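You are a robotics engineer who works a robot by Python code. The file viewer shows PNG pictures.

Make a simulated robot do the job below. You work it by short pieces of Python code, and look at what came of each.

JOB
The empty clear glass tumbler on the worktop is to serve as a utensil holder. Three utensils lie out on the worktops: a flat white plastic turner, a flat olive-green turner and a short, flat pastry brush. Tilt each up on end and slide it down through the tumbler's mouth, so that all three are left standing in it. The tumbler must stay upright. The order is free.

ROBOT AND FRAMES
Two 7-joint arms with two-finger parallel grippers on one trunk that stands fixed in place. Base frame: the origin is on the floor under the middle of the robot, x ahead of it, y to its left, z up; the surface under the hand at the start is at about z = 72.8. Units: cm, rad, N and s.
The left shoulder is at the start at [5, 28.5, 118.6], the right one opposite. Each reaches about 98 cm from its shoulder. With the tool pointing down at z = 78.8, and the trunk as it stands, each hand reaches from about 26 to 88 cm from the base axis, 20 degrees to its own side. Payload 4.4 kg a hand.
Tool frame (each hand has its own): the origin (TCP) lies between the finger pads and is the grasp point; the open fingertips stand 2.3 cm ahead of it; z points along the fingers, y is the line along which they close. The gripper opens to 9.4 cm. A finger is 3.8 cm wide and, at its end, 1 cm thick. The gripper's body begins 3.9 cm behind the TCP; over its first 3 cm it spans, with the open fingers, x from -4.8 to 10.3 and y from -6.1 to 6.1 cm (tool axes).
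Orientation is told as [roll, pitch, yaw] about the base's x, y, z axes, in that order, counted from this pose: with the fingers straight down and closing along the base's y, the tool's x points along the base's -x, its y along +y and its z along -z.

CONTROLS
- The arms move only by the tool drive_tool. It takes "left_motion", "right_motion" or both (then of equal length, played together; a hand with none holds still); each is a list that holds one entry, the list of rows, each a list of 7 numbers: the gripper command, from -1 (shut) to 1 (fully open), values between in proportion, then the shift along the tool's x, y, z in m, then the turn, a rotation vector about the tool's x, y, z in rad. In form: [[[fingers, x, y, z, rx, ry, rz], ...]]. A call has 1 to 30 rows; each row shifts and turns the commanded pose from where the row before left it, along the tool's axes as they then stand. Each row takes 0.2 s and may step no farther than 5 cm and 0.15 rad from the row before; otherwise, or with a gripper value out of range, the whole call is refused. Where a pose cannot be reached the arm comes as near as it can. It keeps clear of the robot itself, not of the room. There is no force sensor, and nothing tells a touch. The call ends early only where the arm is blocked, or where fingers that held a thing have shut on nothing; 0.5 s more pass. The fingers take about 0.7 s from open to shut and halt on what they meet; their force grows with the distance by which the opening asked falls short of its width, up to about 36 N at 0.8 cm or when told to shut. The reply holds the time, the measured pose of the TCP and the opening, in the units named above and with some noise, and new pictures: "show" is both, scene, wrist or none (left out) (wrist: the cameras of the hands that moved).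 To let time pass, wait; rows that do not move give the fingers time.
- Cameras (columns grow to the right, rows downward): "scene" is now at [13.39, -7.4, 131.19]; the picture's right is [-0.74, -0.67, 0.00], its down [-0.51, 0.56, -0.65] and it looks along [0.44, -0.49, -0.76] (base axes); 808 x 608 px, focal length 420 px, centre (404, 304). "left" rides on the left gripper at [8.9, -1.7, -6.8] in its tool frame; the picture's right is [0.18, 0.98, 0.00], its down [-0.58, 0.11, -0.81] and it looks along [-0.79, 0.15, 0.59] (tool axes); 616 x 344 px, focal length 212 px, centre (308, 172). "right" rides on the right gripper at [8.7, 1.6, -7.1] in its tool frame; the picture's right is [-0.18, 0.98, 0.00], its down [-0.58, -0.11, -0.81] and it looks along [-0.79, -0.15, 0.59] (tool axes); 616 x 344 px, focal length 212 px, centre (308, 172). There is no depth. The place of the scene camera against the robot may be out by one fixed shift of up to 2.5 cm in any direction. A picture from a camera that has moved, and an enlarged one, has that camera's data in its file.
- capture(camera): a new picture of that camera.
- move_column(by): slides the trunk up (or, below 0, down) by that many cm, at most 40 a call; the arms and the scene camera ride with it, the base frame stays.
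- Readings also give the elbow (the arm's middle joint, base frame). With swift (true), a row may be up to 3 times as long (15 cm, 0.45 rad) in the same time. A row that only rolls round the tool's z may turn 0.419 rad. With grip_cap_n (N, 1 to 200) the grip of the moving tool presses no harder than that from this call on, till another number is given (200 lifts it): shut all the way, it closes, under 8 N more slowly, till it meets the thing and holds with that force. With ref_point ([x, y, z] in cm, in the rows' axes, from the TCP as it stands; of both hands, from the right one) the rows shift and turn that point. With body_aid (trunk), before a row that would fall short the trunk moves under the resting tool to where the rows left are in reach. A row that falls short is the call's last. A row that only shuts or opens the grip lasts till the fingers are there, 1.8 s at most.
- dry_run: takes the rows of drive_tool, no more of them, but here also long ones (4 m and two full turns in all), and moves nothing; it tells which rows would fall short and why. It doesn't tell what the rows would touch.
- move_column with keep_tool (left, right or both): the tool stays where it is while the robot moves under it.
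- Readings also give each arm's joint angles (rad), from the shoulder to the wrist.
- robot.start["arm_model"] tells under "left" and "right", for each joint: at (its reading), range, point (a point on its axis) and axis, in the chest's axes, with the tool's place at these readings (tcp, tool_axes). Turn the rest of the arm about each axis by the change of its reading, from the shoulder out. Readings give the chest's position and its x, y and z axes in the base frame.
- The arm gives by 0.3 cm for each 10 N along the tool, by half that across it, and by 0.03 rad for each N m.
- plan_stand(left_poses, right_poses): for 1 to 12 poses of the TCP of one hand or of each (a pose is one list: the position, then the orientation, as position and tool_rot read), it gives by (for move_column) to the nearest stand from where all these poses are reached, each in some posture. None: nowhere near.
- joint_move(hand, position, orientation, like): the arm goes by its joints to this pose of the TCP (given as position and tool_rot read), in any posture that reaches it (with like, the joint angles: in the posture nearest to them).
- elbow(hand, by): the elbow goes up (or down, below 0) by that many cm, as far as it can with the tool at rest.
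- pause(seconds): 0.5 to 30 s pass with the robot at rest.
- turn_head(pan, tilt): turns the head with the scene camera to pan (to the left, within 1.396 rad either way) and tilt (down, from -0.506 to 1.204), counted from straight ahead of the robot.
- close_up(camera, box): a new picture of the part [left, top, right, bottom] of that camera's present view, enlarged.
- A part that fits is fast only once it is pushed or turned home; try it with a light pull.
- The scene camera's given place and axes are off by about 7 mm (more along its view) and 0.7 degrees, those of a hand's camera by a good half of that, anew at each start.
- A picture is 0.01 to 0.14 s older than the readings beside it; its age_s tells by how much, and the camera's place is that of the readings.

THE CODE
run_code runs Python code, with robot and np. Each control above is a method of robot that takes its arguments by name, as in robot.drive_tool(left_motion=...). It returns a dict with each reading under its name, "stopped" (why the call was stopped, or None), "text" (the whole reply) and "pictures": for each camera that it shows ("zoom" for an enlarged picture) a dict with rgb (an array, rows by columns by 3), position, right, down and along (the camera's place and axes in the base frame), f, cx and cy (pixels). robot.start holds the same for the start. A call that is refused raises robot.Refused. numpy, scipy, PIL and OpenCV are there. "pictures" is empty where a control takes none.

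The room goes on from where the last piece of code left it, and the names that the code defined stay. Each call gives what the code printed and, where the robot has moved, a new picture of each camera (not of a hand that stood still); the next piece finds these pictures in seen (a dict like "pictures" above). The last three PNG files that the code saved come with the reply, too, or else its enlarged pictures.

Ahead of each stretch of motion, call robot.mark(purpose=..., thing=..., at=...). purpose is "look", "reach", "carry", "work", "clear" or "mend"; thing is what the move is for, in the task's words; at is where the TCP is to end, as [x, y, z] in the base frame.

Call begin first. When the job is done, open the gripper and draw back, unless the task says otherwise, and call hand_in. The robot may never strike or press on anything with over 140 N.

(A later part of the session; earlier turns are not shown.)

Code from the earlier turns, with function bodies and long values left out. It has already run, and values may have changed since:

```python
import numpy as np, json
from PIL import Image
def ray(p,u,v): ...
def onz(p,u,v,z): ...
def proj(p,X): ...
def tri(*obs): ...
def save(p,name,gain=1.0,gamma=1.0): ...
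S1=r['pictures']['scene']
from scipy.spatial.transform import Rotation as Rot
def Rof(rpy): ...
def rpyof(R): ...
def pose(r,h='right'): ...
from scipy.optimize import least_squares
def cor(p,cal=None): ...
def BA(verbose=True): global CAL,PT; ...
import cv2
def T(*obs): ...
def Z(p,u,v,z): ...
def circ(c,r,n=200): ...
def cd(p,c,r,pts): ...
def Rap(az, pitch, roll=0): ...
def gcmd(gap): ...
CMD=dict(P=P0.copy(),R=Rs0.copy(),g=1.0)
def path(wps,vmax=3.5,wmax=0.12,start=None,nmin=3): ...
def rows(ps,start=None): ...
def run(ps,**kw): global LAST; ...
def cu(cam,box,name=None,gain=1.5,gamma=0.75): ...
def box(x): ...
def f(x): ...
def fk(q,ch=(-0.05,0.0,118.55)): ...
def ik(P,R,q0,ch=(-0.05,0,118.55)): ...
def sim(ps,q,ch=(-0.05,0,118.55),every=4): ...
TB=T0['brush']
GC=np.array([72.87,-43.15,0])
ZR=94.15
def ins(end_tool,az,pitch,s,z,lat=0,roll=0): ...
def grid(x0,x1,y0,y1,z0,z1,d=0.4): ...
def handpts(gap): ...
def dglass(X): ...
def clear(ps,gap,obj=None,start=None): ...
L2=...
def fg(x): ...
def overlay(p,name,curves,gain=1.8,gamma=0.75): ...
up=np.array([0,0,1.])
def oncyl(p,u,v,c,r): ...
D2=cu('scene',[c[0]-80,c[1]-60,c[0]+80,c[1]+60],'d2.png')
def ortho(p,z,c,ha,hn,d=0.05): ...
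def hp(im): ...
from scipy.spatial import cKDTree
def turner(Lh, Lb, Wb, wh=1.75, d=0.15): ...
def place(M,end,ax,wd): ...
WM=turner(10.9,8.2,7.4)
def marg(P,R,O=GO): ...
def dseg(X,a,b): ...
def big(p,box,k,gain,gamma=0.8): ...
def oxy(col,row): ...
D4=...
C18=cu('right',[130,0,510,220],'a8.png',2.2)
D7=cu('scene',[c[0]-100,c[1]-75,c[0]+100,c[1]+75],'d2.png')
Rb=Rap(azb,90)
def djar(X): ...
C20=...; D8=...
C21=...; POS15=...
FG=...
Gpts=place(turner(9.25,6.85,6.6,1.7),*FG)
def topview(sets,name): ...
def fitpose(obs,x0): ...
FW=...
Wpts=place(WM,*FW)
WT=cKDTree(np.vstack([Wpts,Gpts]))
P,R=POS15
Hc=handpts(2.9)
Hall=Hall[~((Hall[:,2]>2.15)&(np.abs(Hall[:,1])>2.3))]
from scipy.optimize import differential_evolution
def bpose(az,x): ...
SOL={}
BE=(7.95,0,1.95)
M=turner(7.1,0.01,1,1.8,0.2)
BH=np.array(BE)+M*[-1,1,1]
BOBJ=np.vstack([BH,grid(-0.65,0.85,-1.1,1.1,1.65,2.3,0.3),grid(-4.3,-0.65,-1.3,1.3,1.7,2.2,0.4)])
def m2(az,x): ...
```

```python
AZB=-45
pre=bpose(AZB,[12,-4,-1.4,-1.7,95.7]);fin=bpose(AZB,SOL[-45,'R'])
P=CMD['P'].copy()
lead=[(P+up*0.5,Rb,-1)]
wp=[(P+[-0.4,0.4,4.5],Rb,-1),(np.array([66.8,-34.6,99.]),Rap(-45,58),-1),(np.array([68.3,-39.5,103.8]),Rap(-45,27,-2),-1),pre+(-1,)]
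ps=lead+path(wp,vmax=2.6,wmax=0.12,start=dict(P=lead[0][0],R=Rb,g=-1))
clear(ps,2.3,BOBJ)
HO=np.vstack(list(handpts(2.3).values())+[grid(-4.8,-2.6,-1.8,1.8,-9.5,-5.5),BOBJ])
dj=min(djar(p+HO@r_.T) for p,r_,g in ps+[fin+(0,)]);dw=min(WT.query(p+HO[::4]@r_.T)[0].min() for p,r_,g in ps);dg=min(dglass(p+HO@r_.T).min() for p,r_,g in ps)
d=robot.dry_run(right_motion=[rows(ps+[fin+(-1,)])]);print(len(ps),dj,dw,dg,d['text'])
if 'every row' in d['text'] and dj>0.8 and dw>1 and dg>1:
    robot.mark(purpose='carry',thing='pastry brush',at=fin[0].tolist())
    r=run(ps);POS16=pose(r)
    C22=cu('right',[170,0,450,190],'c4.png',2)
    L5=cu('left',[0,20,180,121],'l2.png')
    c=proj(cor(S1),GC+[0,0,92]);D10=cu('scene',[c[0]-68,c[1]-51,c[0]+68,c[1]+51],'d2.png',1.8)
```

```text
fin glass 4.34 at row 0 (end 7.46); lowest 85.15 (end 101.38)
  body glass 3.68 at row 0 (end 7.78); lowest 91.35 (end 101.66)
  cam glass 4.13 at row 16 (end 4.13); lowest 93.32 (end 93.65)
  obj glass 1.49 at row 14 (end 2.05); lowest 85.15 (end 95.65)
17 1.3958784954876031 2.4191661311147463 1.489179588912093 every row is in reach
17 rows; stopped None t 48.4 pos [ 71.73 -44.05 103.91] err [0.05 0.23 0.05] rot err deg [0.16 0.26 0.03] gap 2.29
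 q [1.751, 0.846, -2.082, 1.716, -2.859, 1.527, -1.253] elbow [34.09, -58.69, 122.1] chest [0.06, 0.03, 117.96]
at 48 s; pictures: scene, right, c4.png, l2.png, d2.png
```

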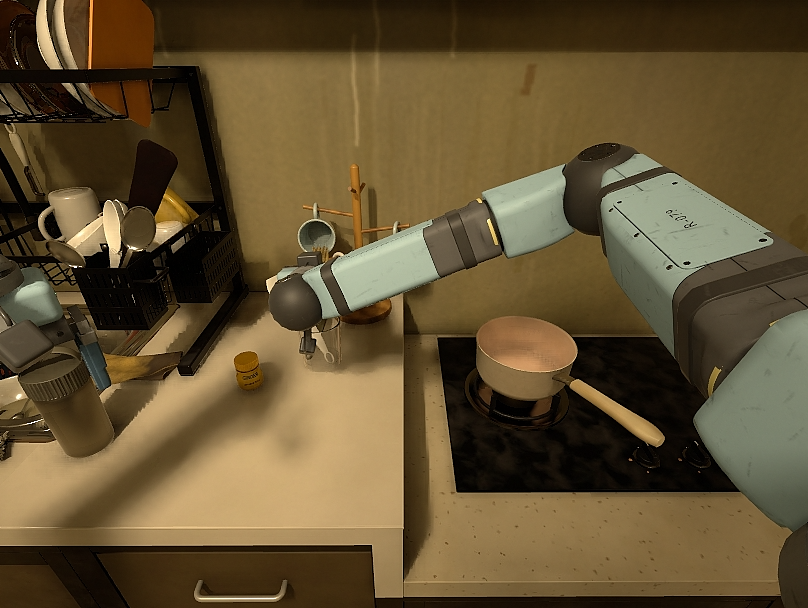

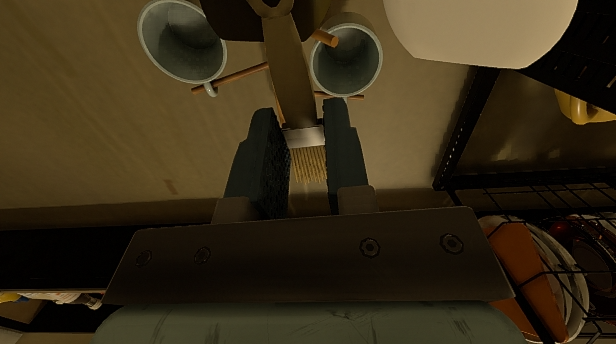

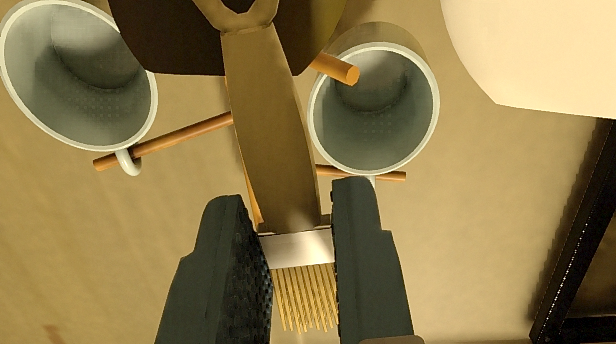

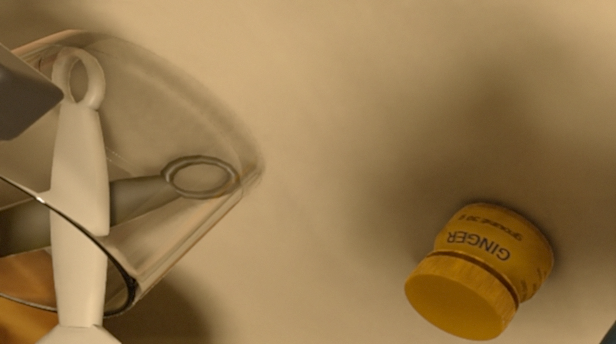

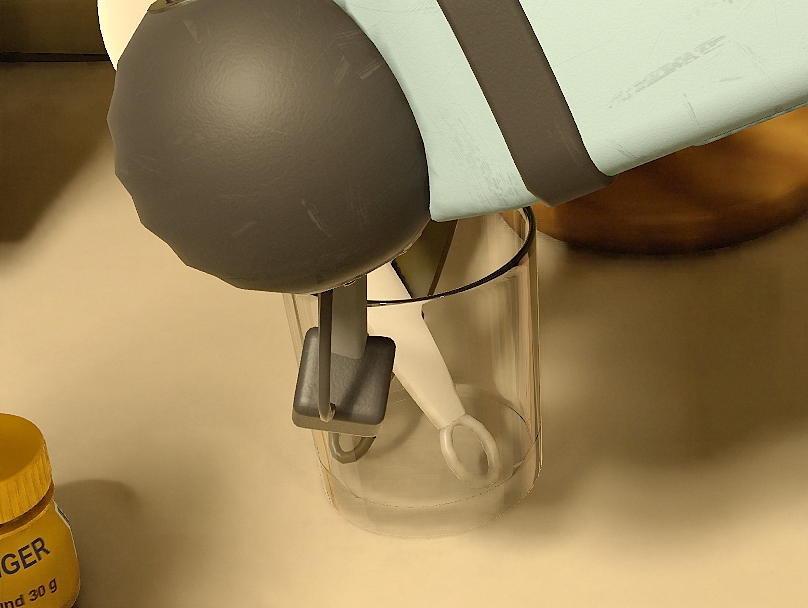

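```python
C23=robot.capture(camera='right')['pictures']['right'];C23['cam']='right'
s=least_squares(lambda x:np.array(cd(D10,(x[0],x[1],ZR),4.01,[(536,228),(490,284),(400,305),(520,264)])+cd(L5,(x[0],x[1],ZR),4.01,[(138,293),(100,246),(100,318),(20,184)])),GC[:2],diff_step=1e-4);print('rim now',s.x-GC[:2],s.fun)
s0=least_squares(lambda x:np.array(cd(D2,(x[0],x[1],ZR),4.01,[(514,275),(290,297),(420,226),(385,344)])+cd(L2,(x[0],x[1],ZR),4.01,[(131,262),(90,287),(40,178)])),GC[:2],diff_step=1e-4);print('rim before',s0.x-GC[:2],s0.fun)
GC=GC+np.r_[s.x-s0.x,0];print(GC)
FW=fitpose([(D7,(19.1,2.7,0),(195,107),3),(D7,(19.1,-2.7,0),(299,62),3),(D10,(1.1,0,0),(470,450),4),(L5,(1.1,0,0),(77,78),5),(L5,(10.9,0,0),(80,327),4),(C22,(19.1,-2.7,0),(497,104),4),(C23,(19.1,2.7,0),(522,68),3)],[70,-43.5,86.1,.65,.2,0])
FG=fitpose([(D7,(1.2,0,0),(370,408),3),(C20,(1.2,0,0),(562,250),3),(L5,(1.2,0,0),(200,177),5),(C18,(9.3,0,0),(271,72),4),(C18,(16.1,2.5,0),(305,184),4),(C22,(16.1,-2.5,0),(141,72),4),(C22,(16.1,2.5,0),(296,76),4),(D8,(9.3,0,0),(432,246),3)],[74.5,-41,86.1,.65,-2,0])
Wpts=place(WM,*FW);Gpts=place(turner(9.25,6.85,6.6,1.7),*FG);WT=cKDTree(np.vstack([Wpts,Gpts]))
for az in (-48,-58):
  for side,yb in (('R',(-2.6,-1.0)),('L',(1.3,2.8))):
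    def sc(x):
        m=m2(az,x);return -min(m[0]-0.3,m[1]-0.25,m[2]-0.2,m[3]-0.2,m[4]+0.0,m[5]-0.15,0.1)*6+(x[4]-86.1)*0.5
    s=differential_evolution(sc,[(11,22),(-12,10),(-2.6,0),yb,(87.6,89.0)],popsize=9,maxiter=26,seed=1,polish=False)
    SOL[az,side]=s.x;print(az,side,s.x,m2(az,s.x))
def bp(az,side): 
    P,R=bpose(az,SOL[az,side]);return P+BOBJ@R.T
topview([(Wpts,(200,200,255)),(Gpts,(100,220,60)),(bp(-58,'R'),(255,160,0)),(bp(-58,'L'),(255,60,0))],'o3.png')
```

```text
rim now [ 0.11 -0.49] [ 6.85 -3.94 -4.27 -2.2   1.48  6.84 -1.39  2.65]
rim before [ 0.15 -0.08] [ 0.31  0.51  1.67 -0.75 -0.66  0.26  2.87]
[ 72.83 -43.55   0.  ]
end [-2.99 -0.01 86.39] lean,az,twist [37.85  9.59 -4.87] res 1.963333033345208
end [ 1.35  2.7  86.17] lean,az,twist [ 33.95 -88.09  19.25] res 1.2880384231497335
-48 R [ 11.82 -10.01  -1.97  -1.42  88.42] [0.41 0.81 0.31 0.39 0.16 0.27]
-48 L [14.1   1.6  -1.49  2.38 88.32] [0.42 1.31 0.3  0.79 0.16 0.27]
-58 R [11.13 -8.9  -1.81 -1.46 88.46] [0.41 0.88 0.33 0.54 0.18 0.27]
-58 L [12.9   0.67 -1.21  2.44 88.33] [0.41 1.   0.41 0.78 0.27 0.29]
at 48 s; pictures: o3.png
```

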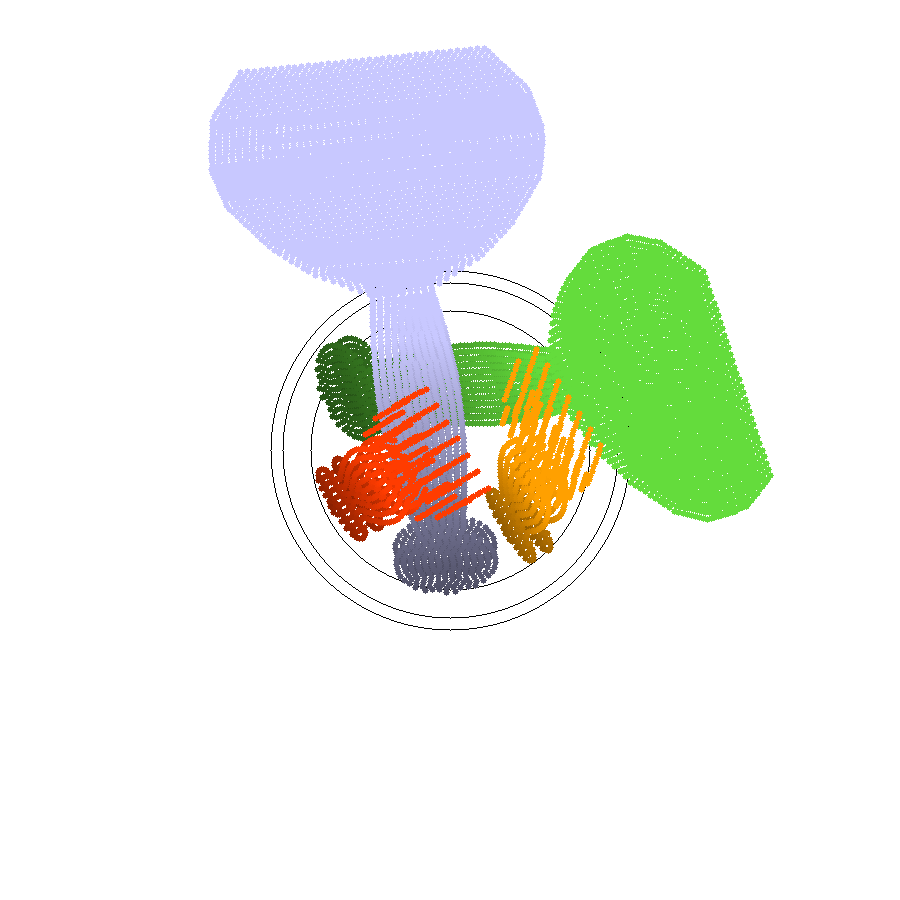

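```python
def rimscore(p,c,rr=3.9):
    g=cv2.GaussianBlur(p['rgb'].astype(np.float32).sum(-1),(0,0),1.2);g=g/cv2.GaussianBlur(g,(0,0),9)
    uv=proj(cor(p),circ([c[0],c[1],ZR-0.08],rr,400)).astype(np.float32)
    val=cv2.remap(g,uv[None,:,0],uv[None,:,1],cv2.INTER_LINEAR,borderValue=1)[0]
    return np.minimum(val,1).mean()
def best(ps_):
    gx=np.arange(72.3,73.6,0.05);gy=np.arange(-43.9,-42.7,0.05)
    S=np.array([[sum(rimscore(p,(x,y)) for p in ps_) for y in gy] for x in gx]);i,j=np.unravel_index(S.argmin(),S.shape);return np.array([gx[i],gy[j]])
b0=best([D4]);b1=best([D8]);l0=best([L2]);l1=best([L5]);print(b0,b1,l0,l1)
GC=np.r_[np.array([72.89,-43.16])+((b1-b0)+(l1-l0))/2,0];print(GC)
for az in (-52,):
    def sc(x):
        m=m2(az,x);return -min(m[0]-0.35,m[1]-0.25,m[2]-0.2,m[3]-0.2,m[4]+0.05,m[5]-0.12,0.1)*6+(x[4]-86.1)*0.5
    s=differential_evolution(sc,[(11,22),(-12,10),(-2.6,0),(-2.6,-1),(87.6,89.0)],popsize=10,maxiter=30,seed=1,polish=False)
    SOL[az,'R']=s.x;print(az,s.x,m2(az,s.x))
x=SOL[-52,'R'];fin=bpose(-52,x);mid=bpose(-51,[x[0],x[1]*0.8,x[2]+0.25,x[3]-0.05,91.5])
ps=path([mid+(-1,),fin+(-1,)],vmax=1.2,wmax=0.06)
for p,r_,g in ps: print(marg(p,r_,O=BOBJ))
clear(ps,2.9,BOBJ);print(robot.dry_run(right_motion=[rows(ps)])['text']);q=sim(ps,LAST['right_joint angles'],LAST['chest position'],2)
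```

```text
[ 73.1  -43.25] [ 73.1 -43.4] [ 73.15 -43.6 ] [ 73.05 -43.9 ]
[ 72.84 -43.38   0.  ]
-52 [11.05 -9.94 -1.91 -1.47 88.5 ] [0.49 0.8  0.3  0.31 0.15 0.25]
[7.04  inf 1.8   inf]
[6.16  inf 1.19  inf]
[5.07  inf 0.78 1.81]
[3.98  inf 0.66 1.45]
[2.89  inf 0.55 1.24]
[1.8  1.53 0.44 0.85]
[0.92 1.08 0.35 0.44]
[0.49 0.8  0.3  0.31]
  fin glass 0.49 at row 7 (end 0.49); lowest 93.86 (end 93.86)
  body glass 0.91 at row 7 (end 0.91); lowest 93.83 (end 93.83)
  cam glass 3.84 at row 2 (end 4.39); lowest 86.26 (end 86.26)
  obj glass 0.30 at row 7 (end 0.30); lowest 88.44 (end 88.44)
every row is in reach
0 [ 71.7  -44.23 103.41] [ 1.74  0.84 -2.09  1.71 -2.86  1.54 -1.25] elb [ 34.1  -58.6  122.06] 0.0
2 [ 71.76 -44.04 101.35] [ 1.71  0.8  -2.1   1.67 -2.85  1.59 -1.24] elb [ 35.36 -57.44 121.18] 0.0
4 [ 71.78 -43.86  99.07] [ 1.67  0.77 -2.11  1.64 -2.85  1.62 -1.23] elb [ 36.3  -56.52 120.16] 0.0
6 [ 71.77 -43.72  97.01] [ 1.64  0.75 -2.12  1.61 -2.85  1.63 -1.22] elb [ 36.91 -55.89 119.23] 0.0
7 [ 71.76 -43.69  96.56] [ 1.64  0.75 -2.12  1.61 -2.85  1.62 -1.21] elb [ 37.01 -55.78 119.03] 0.0
at 48 s; pictures: scene
```

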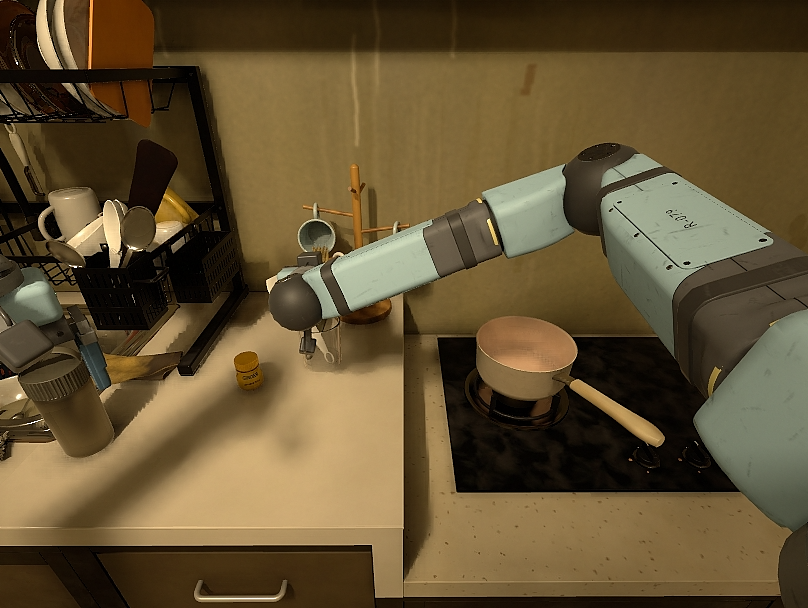

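```python
robot.mark(purpose='carry',thing='pastry brush',at=fin[0].tolist())
r=run(ps);POS17=pose(r);print(marg(*POS17,O=BOBJ))
C24=cu('right',[110,0,530,235]);overlay(C24,'a8.png',[circ(GC+[0,0,ZR],4.0,60)],2.2)
c=proj(cor(S1),GC+[0,0,93]);D11=cu('scene',[c[0]-90,c[1]-68,c[0]+90,c[1]+68],'d2.png',1.8)
```

```text
8 rows; stopped None t 50.3 pos [ 71.76 -43.69  96.47] err [-0.   -0.   -0.09] rot err deg [-0.14 -0.2   0.02] gap 2.29
 q [1.632, 0.745, -2.121, 1.604, -2.861, 1.623, -1.211] elbow [36.93, -55.86, 118.95] chest [0.08, 0.02, 117.96]
[0.41 0.75 0.3  0.31]
at 50 s; pictures: scene, right, a8.png, d2.png
```

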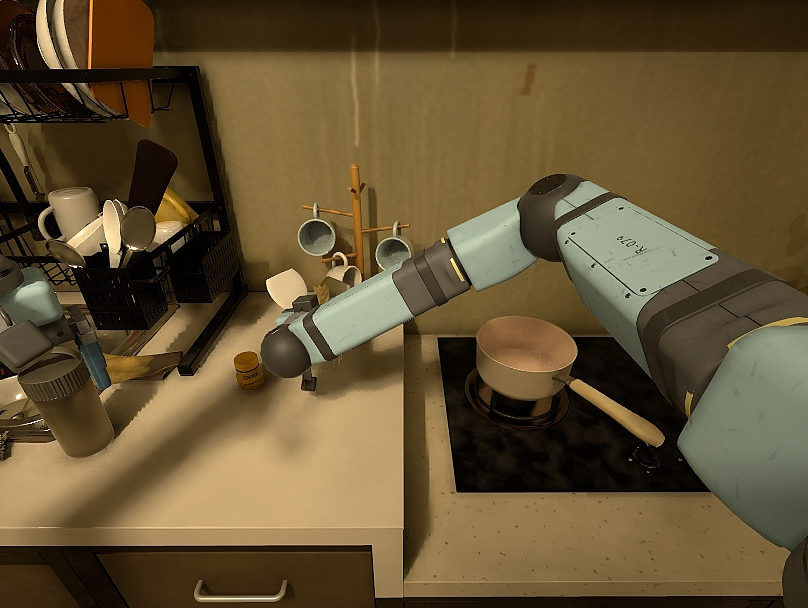

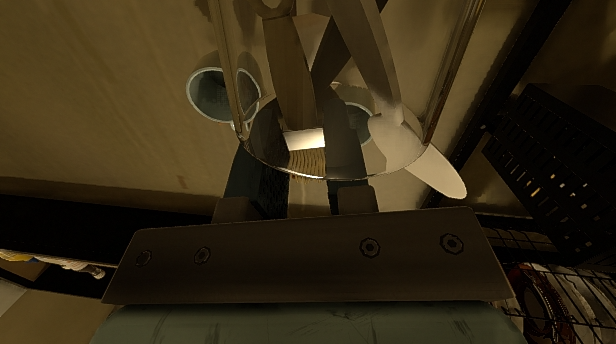

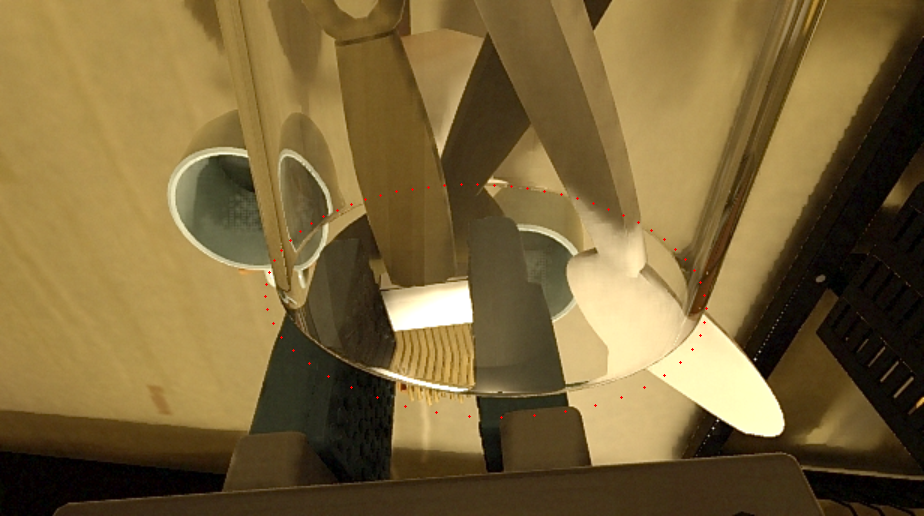

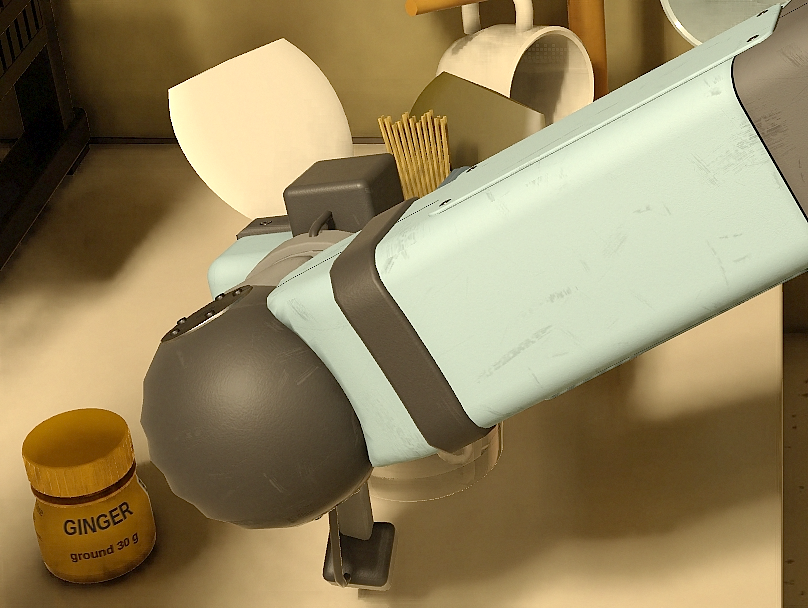

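```python
hb=np.array([np.cos(np.radians(-52)),np.sin(np.radians(-52)),0])
P,R=CMD['P'].copy(),CMD['R']
robot.mark(purpose='clear',thing='pastry brush',at=(P-hb*2.8+up*2.8).tolist())
ps=[(P,R,gcmd(2.65)),(P,R,gcmd(3.0)),(P+up*0.15-hb*0.05,R,gcmd(3.35)),(P+up*0.6-hb*0.4,R,gcmd(3.7)),(P+up*1.6-hb*1.4,R,gcmd(4.2)),(P+up*2.8-hb*2.8,R,gcmd(5))]
r=run(ps)
C25=cu('right',[110,0,530,235],'a8.png',2.2)
```

```text
6 rows; stopped None t 52.0 pos [ 69.94 -41.37  99.35] err [-0.1   0.11 -0.01] rot err deg [ 0.07 -0.13  0.1 ] gap 4.99
 q [1.674, 0.752, -2.103, 1.689, -2.833, 1.703, -1.232] elbow [36.86, -56.03, 120.44] chest [0.06, 0.04, 117.96]
at 52 s; pictures: scene, right, a8.png
```

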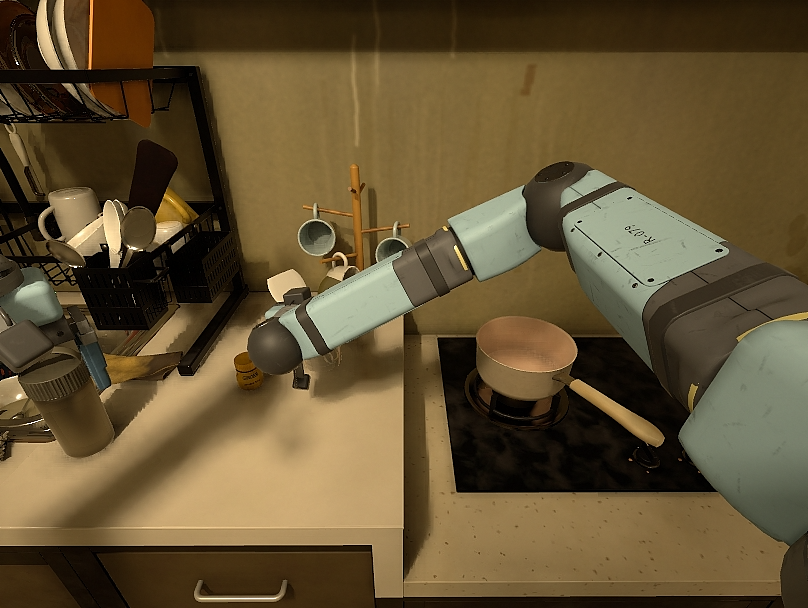

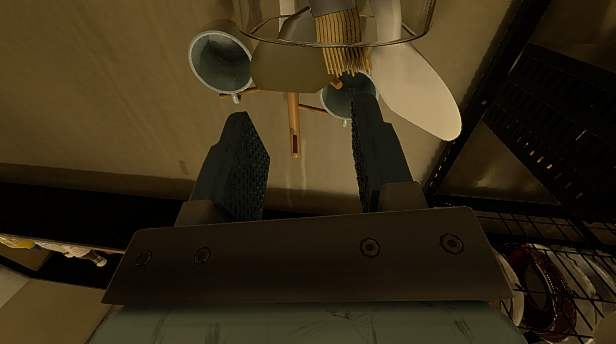

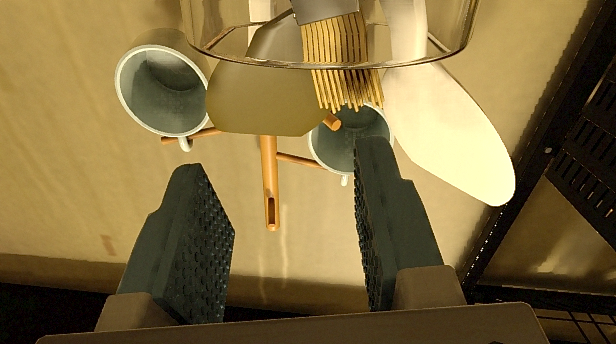

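```python
P,R=CMD['P'].copy(),CMD['R']
E=np.array([51,-47,112.])
ps=path([(P+[-4,2,5.5],Rap(-47,26,-6),gcmd(6.5)),(E,Rap(-15,80),1.0)],vmax=3.5,wmax=0.13)
HO=np.vstack(list(handpts(6.5).values()))
dg=min(dglass(p+HO@r_.T).min() for p,r_,g in ps);dw=min(WT.query(p+HO[::4]@r_.T)[0].min() for p,r_,g in ps)
d=robot.dry_run(right_motion=[rows(ps)]);print(len(ps),dg,dw,d['text'])
if 'every row' in d['text'] and dg>2.5 and dw>2:
    robot.mark(purpose='clear',thing='tumbler with the three utensils',at=E.tolist())
    r=run(ps)
    c=proj(cor(S1),GC+[0,0,94]);D12=cu('scene',[c[0]-85,c[1]-64,c[0]+85,c[1]+64],'d2.png',1.8)
    k=robot.capture(camera='right')['pictures']['right'];k['cam']='right';c=proj(cor(k),GC+[0,0,93])
    C26=cu('right',[c[0]-90,max(0,c[1]-60),c[0]+90,c[1]+60],'a8.png',1.8)
    L6=cu('left',[0,20,180,140],'l2.png')
```

```text
12 3.348597879575742 4.3560444633301945 every row is in reach
12 rows; stopped None t 54.8 pos [ 50.91 -46.88 112.  ] err [-0.09  0.12  0.  ] rot err deg [-0.32  0.09 -0.21] gap 9.4
 q [1.955, 1.34, -1.749, 1.995, -1.545, 1.602, -2.238] elbow [15.88, -69.0, 122.04] chest [0.07, 0.02, 117.92]
at 55 s; pictures: scene, right, d2.png, a8.png, l2.png
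```

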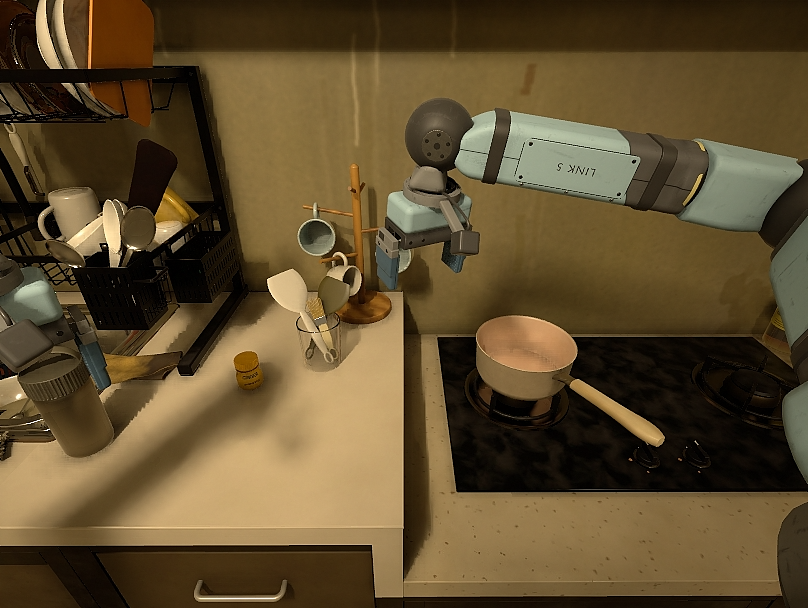

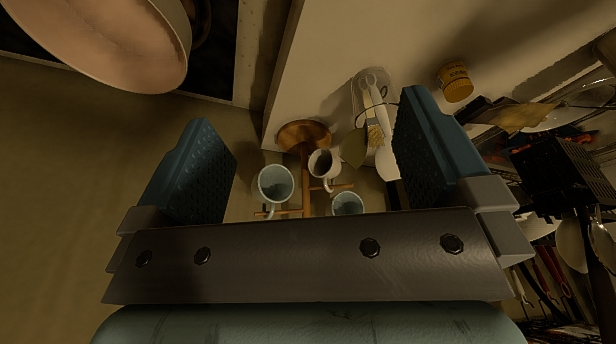

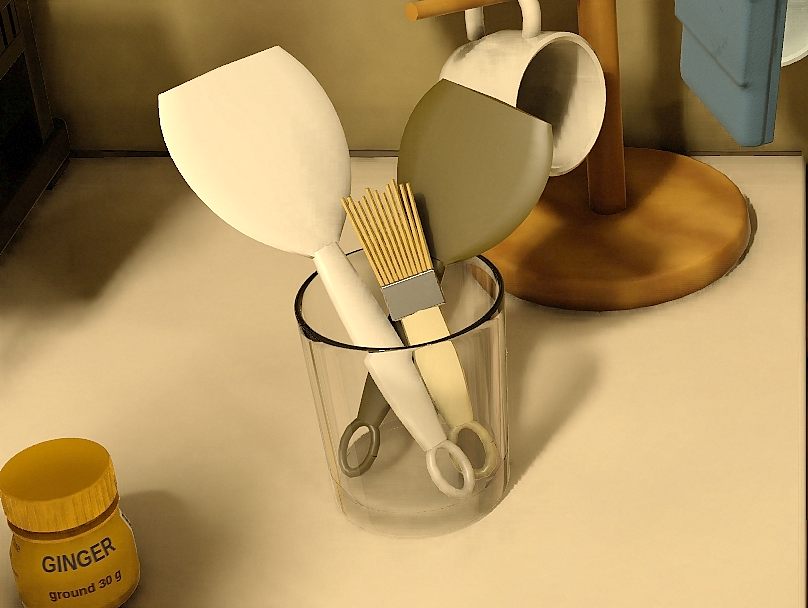

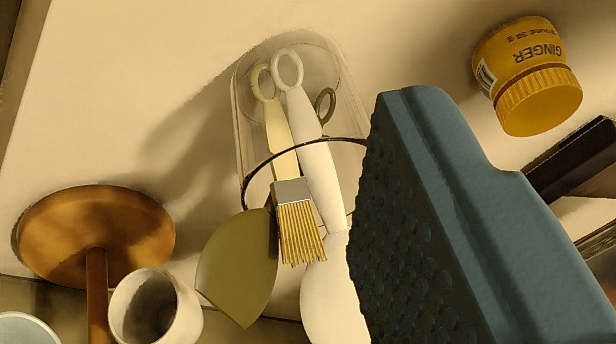

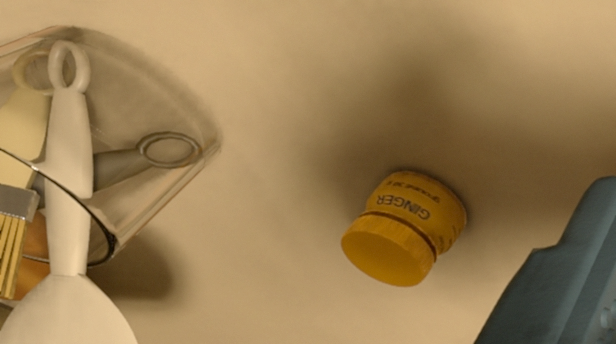

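```python
def rep(n,ring,top):
    a=T(*ring)[0];b=T(*top)[0];d=b-a;print(n,'ring',a-GC,'top',b-GC,'lean',round(np.degrees(np.arccos(d[2]/np.linalg.norm(d))),1))
rep('white',[(D12,450,469),(C26,287,69),(L6,69,68)],[(D12,327,250),(L6,67,275),(C26,337,231)])
rep('green',[(D12,359,448),(C26,324,105),(L6,169,150)],[(D12,497,101),(C26,220,308)])
rep('brush',[(D12,471,451),(C26,265,82),(L6,38,72)],[(D12,377,189),(C26,304,262)])
print('jar',T((D12,53,474),(C26,542,111))[0],PT['jar'])
```

```text
white ring [-2.49  0.16 87.3 ] top [ 3.63  0.8  95.07] lean 38.4
green ring [ 1.4   1.79 87.19] top [ 2.11 -6.65 99.26] lean 35.1
brush ring [-2.17 -1.18 87.42] top [ 3.3  -1.46 96.84] lean 30.2
jar [ 76.94 -30.42  90.32] [ 76.54 -30.41  90.81]
at 55 s; pictures: none, as the robot has not moved
```

Request:
hand_in()

```text
Handed in.
```

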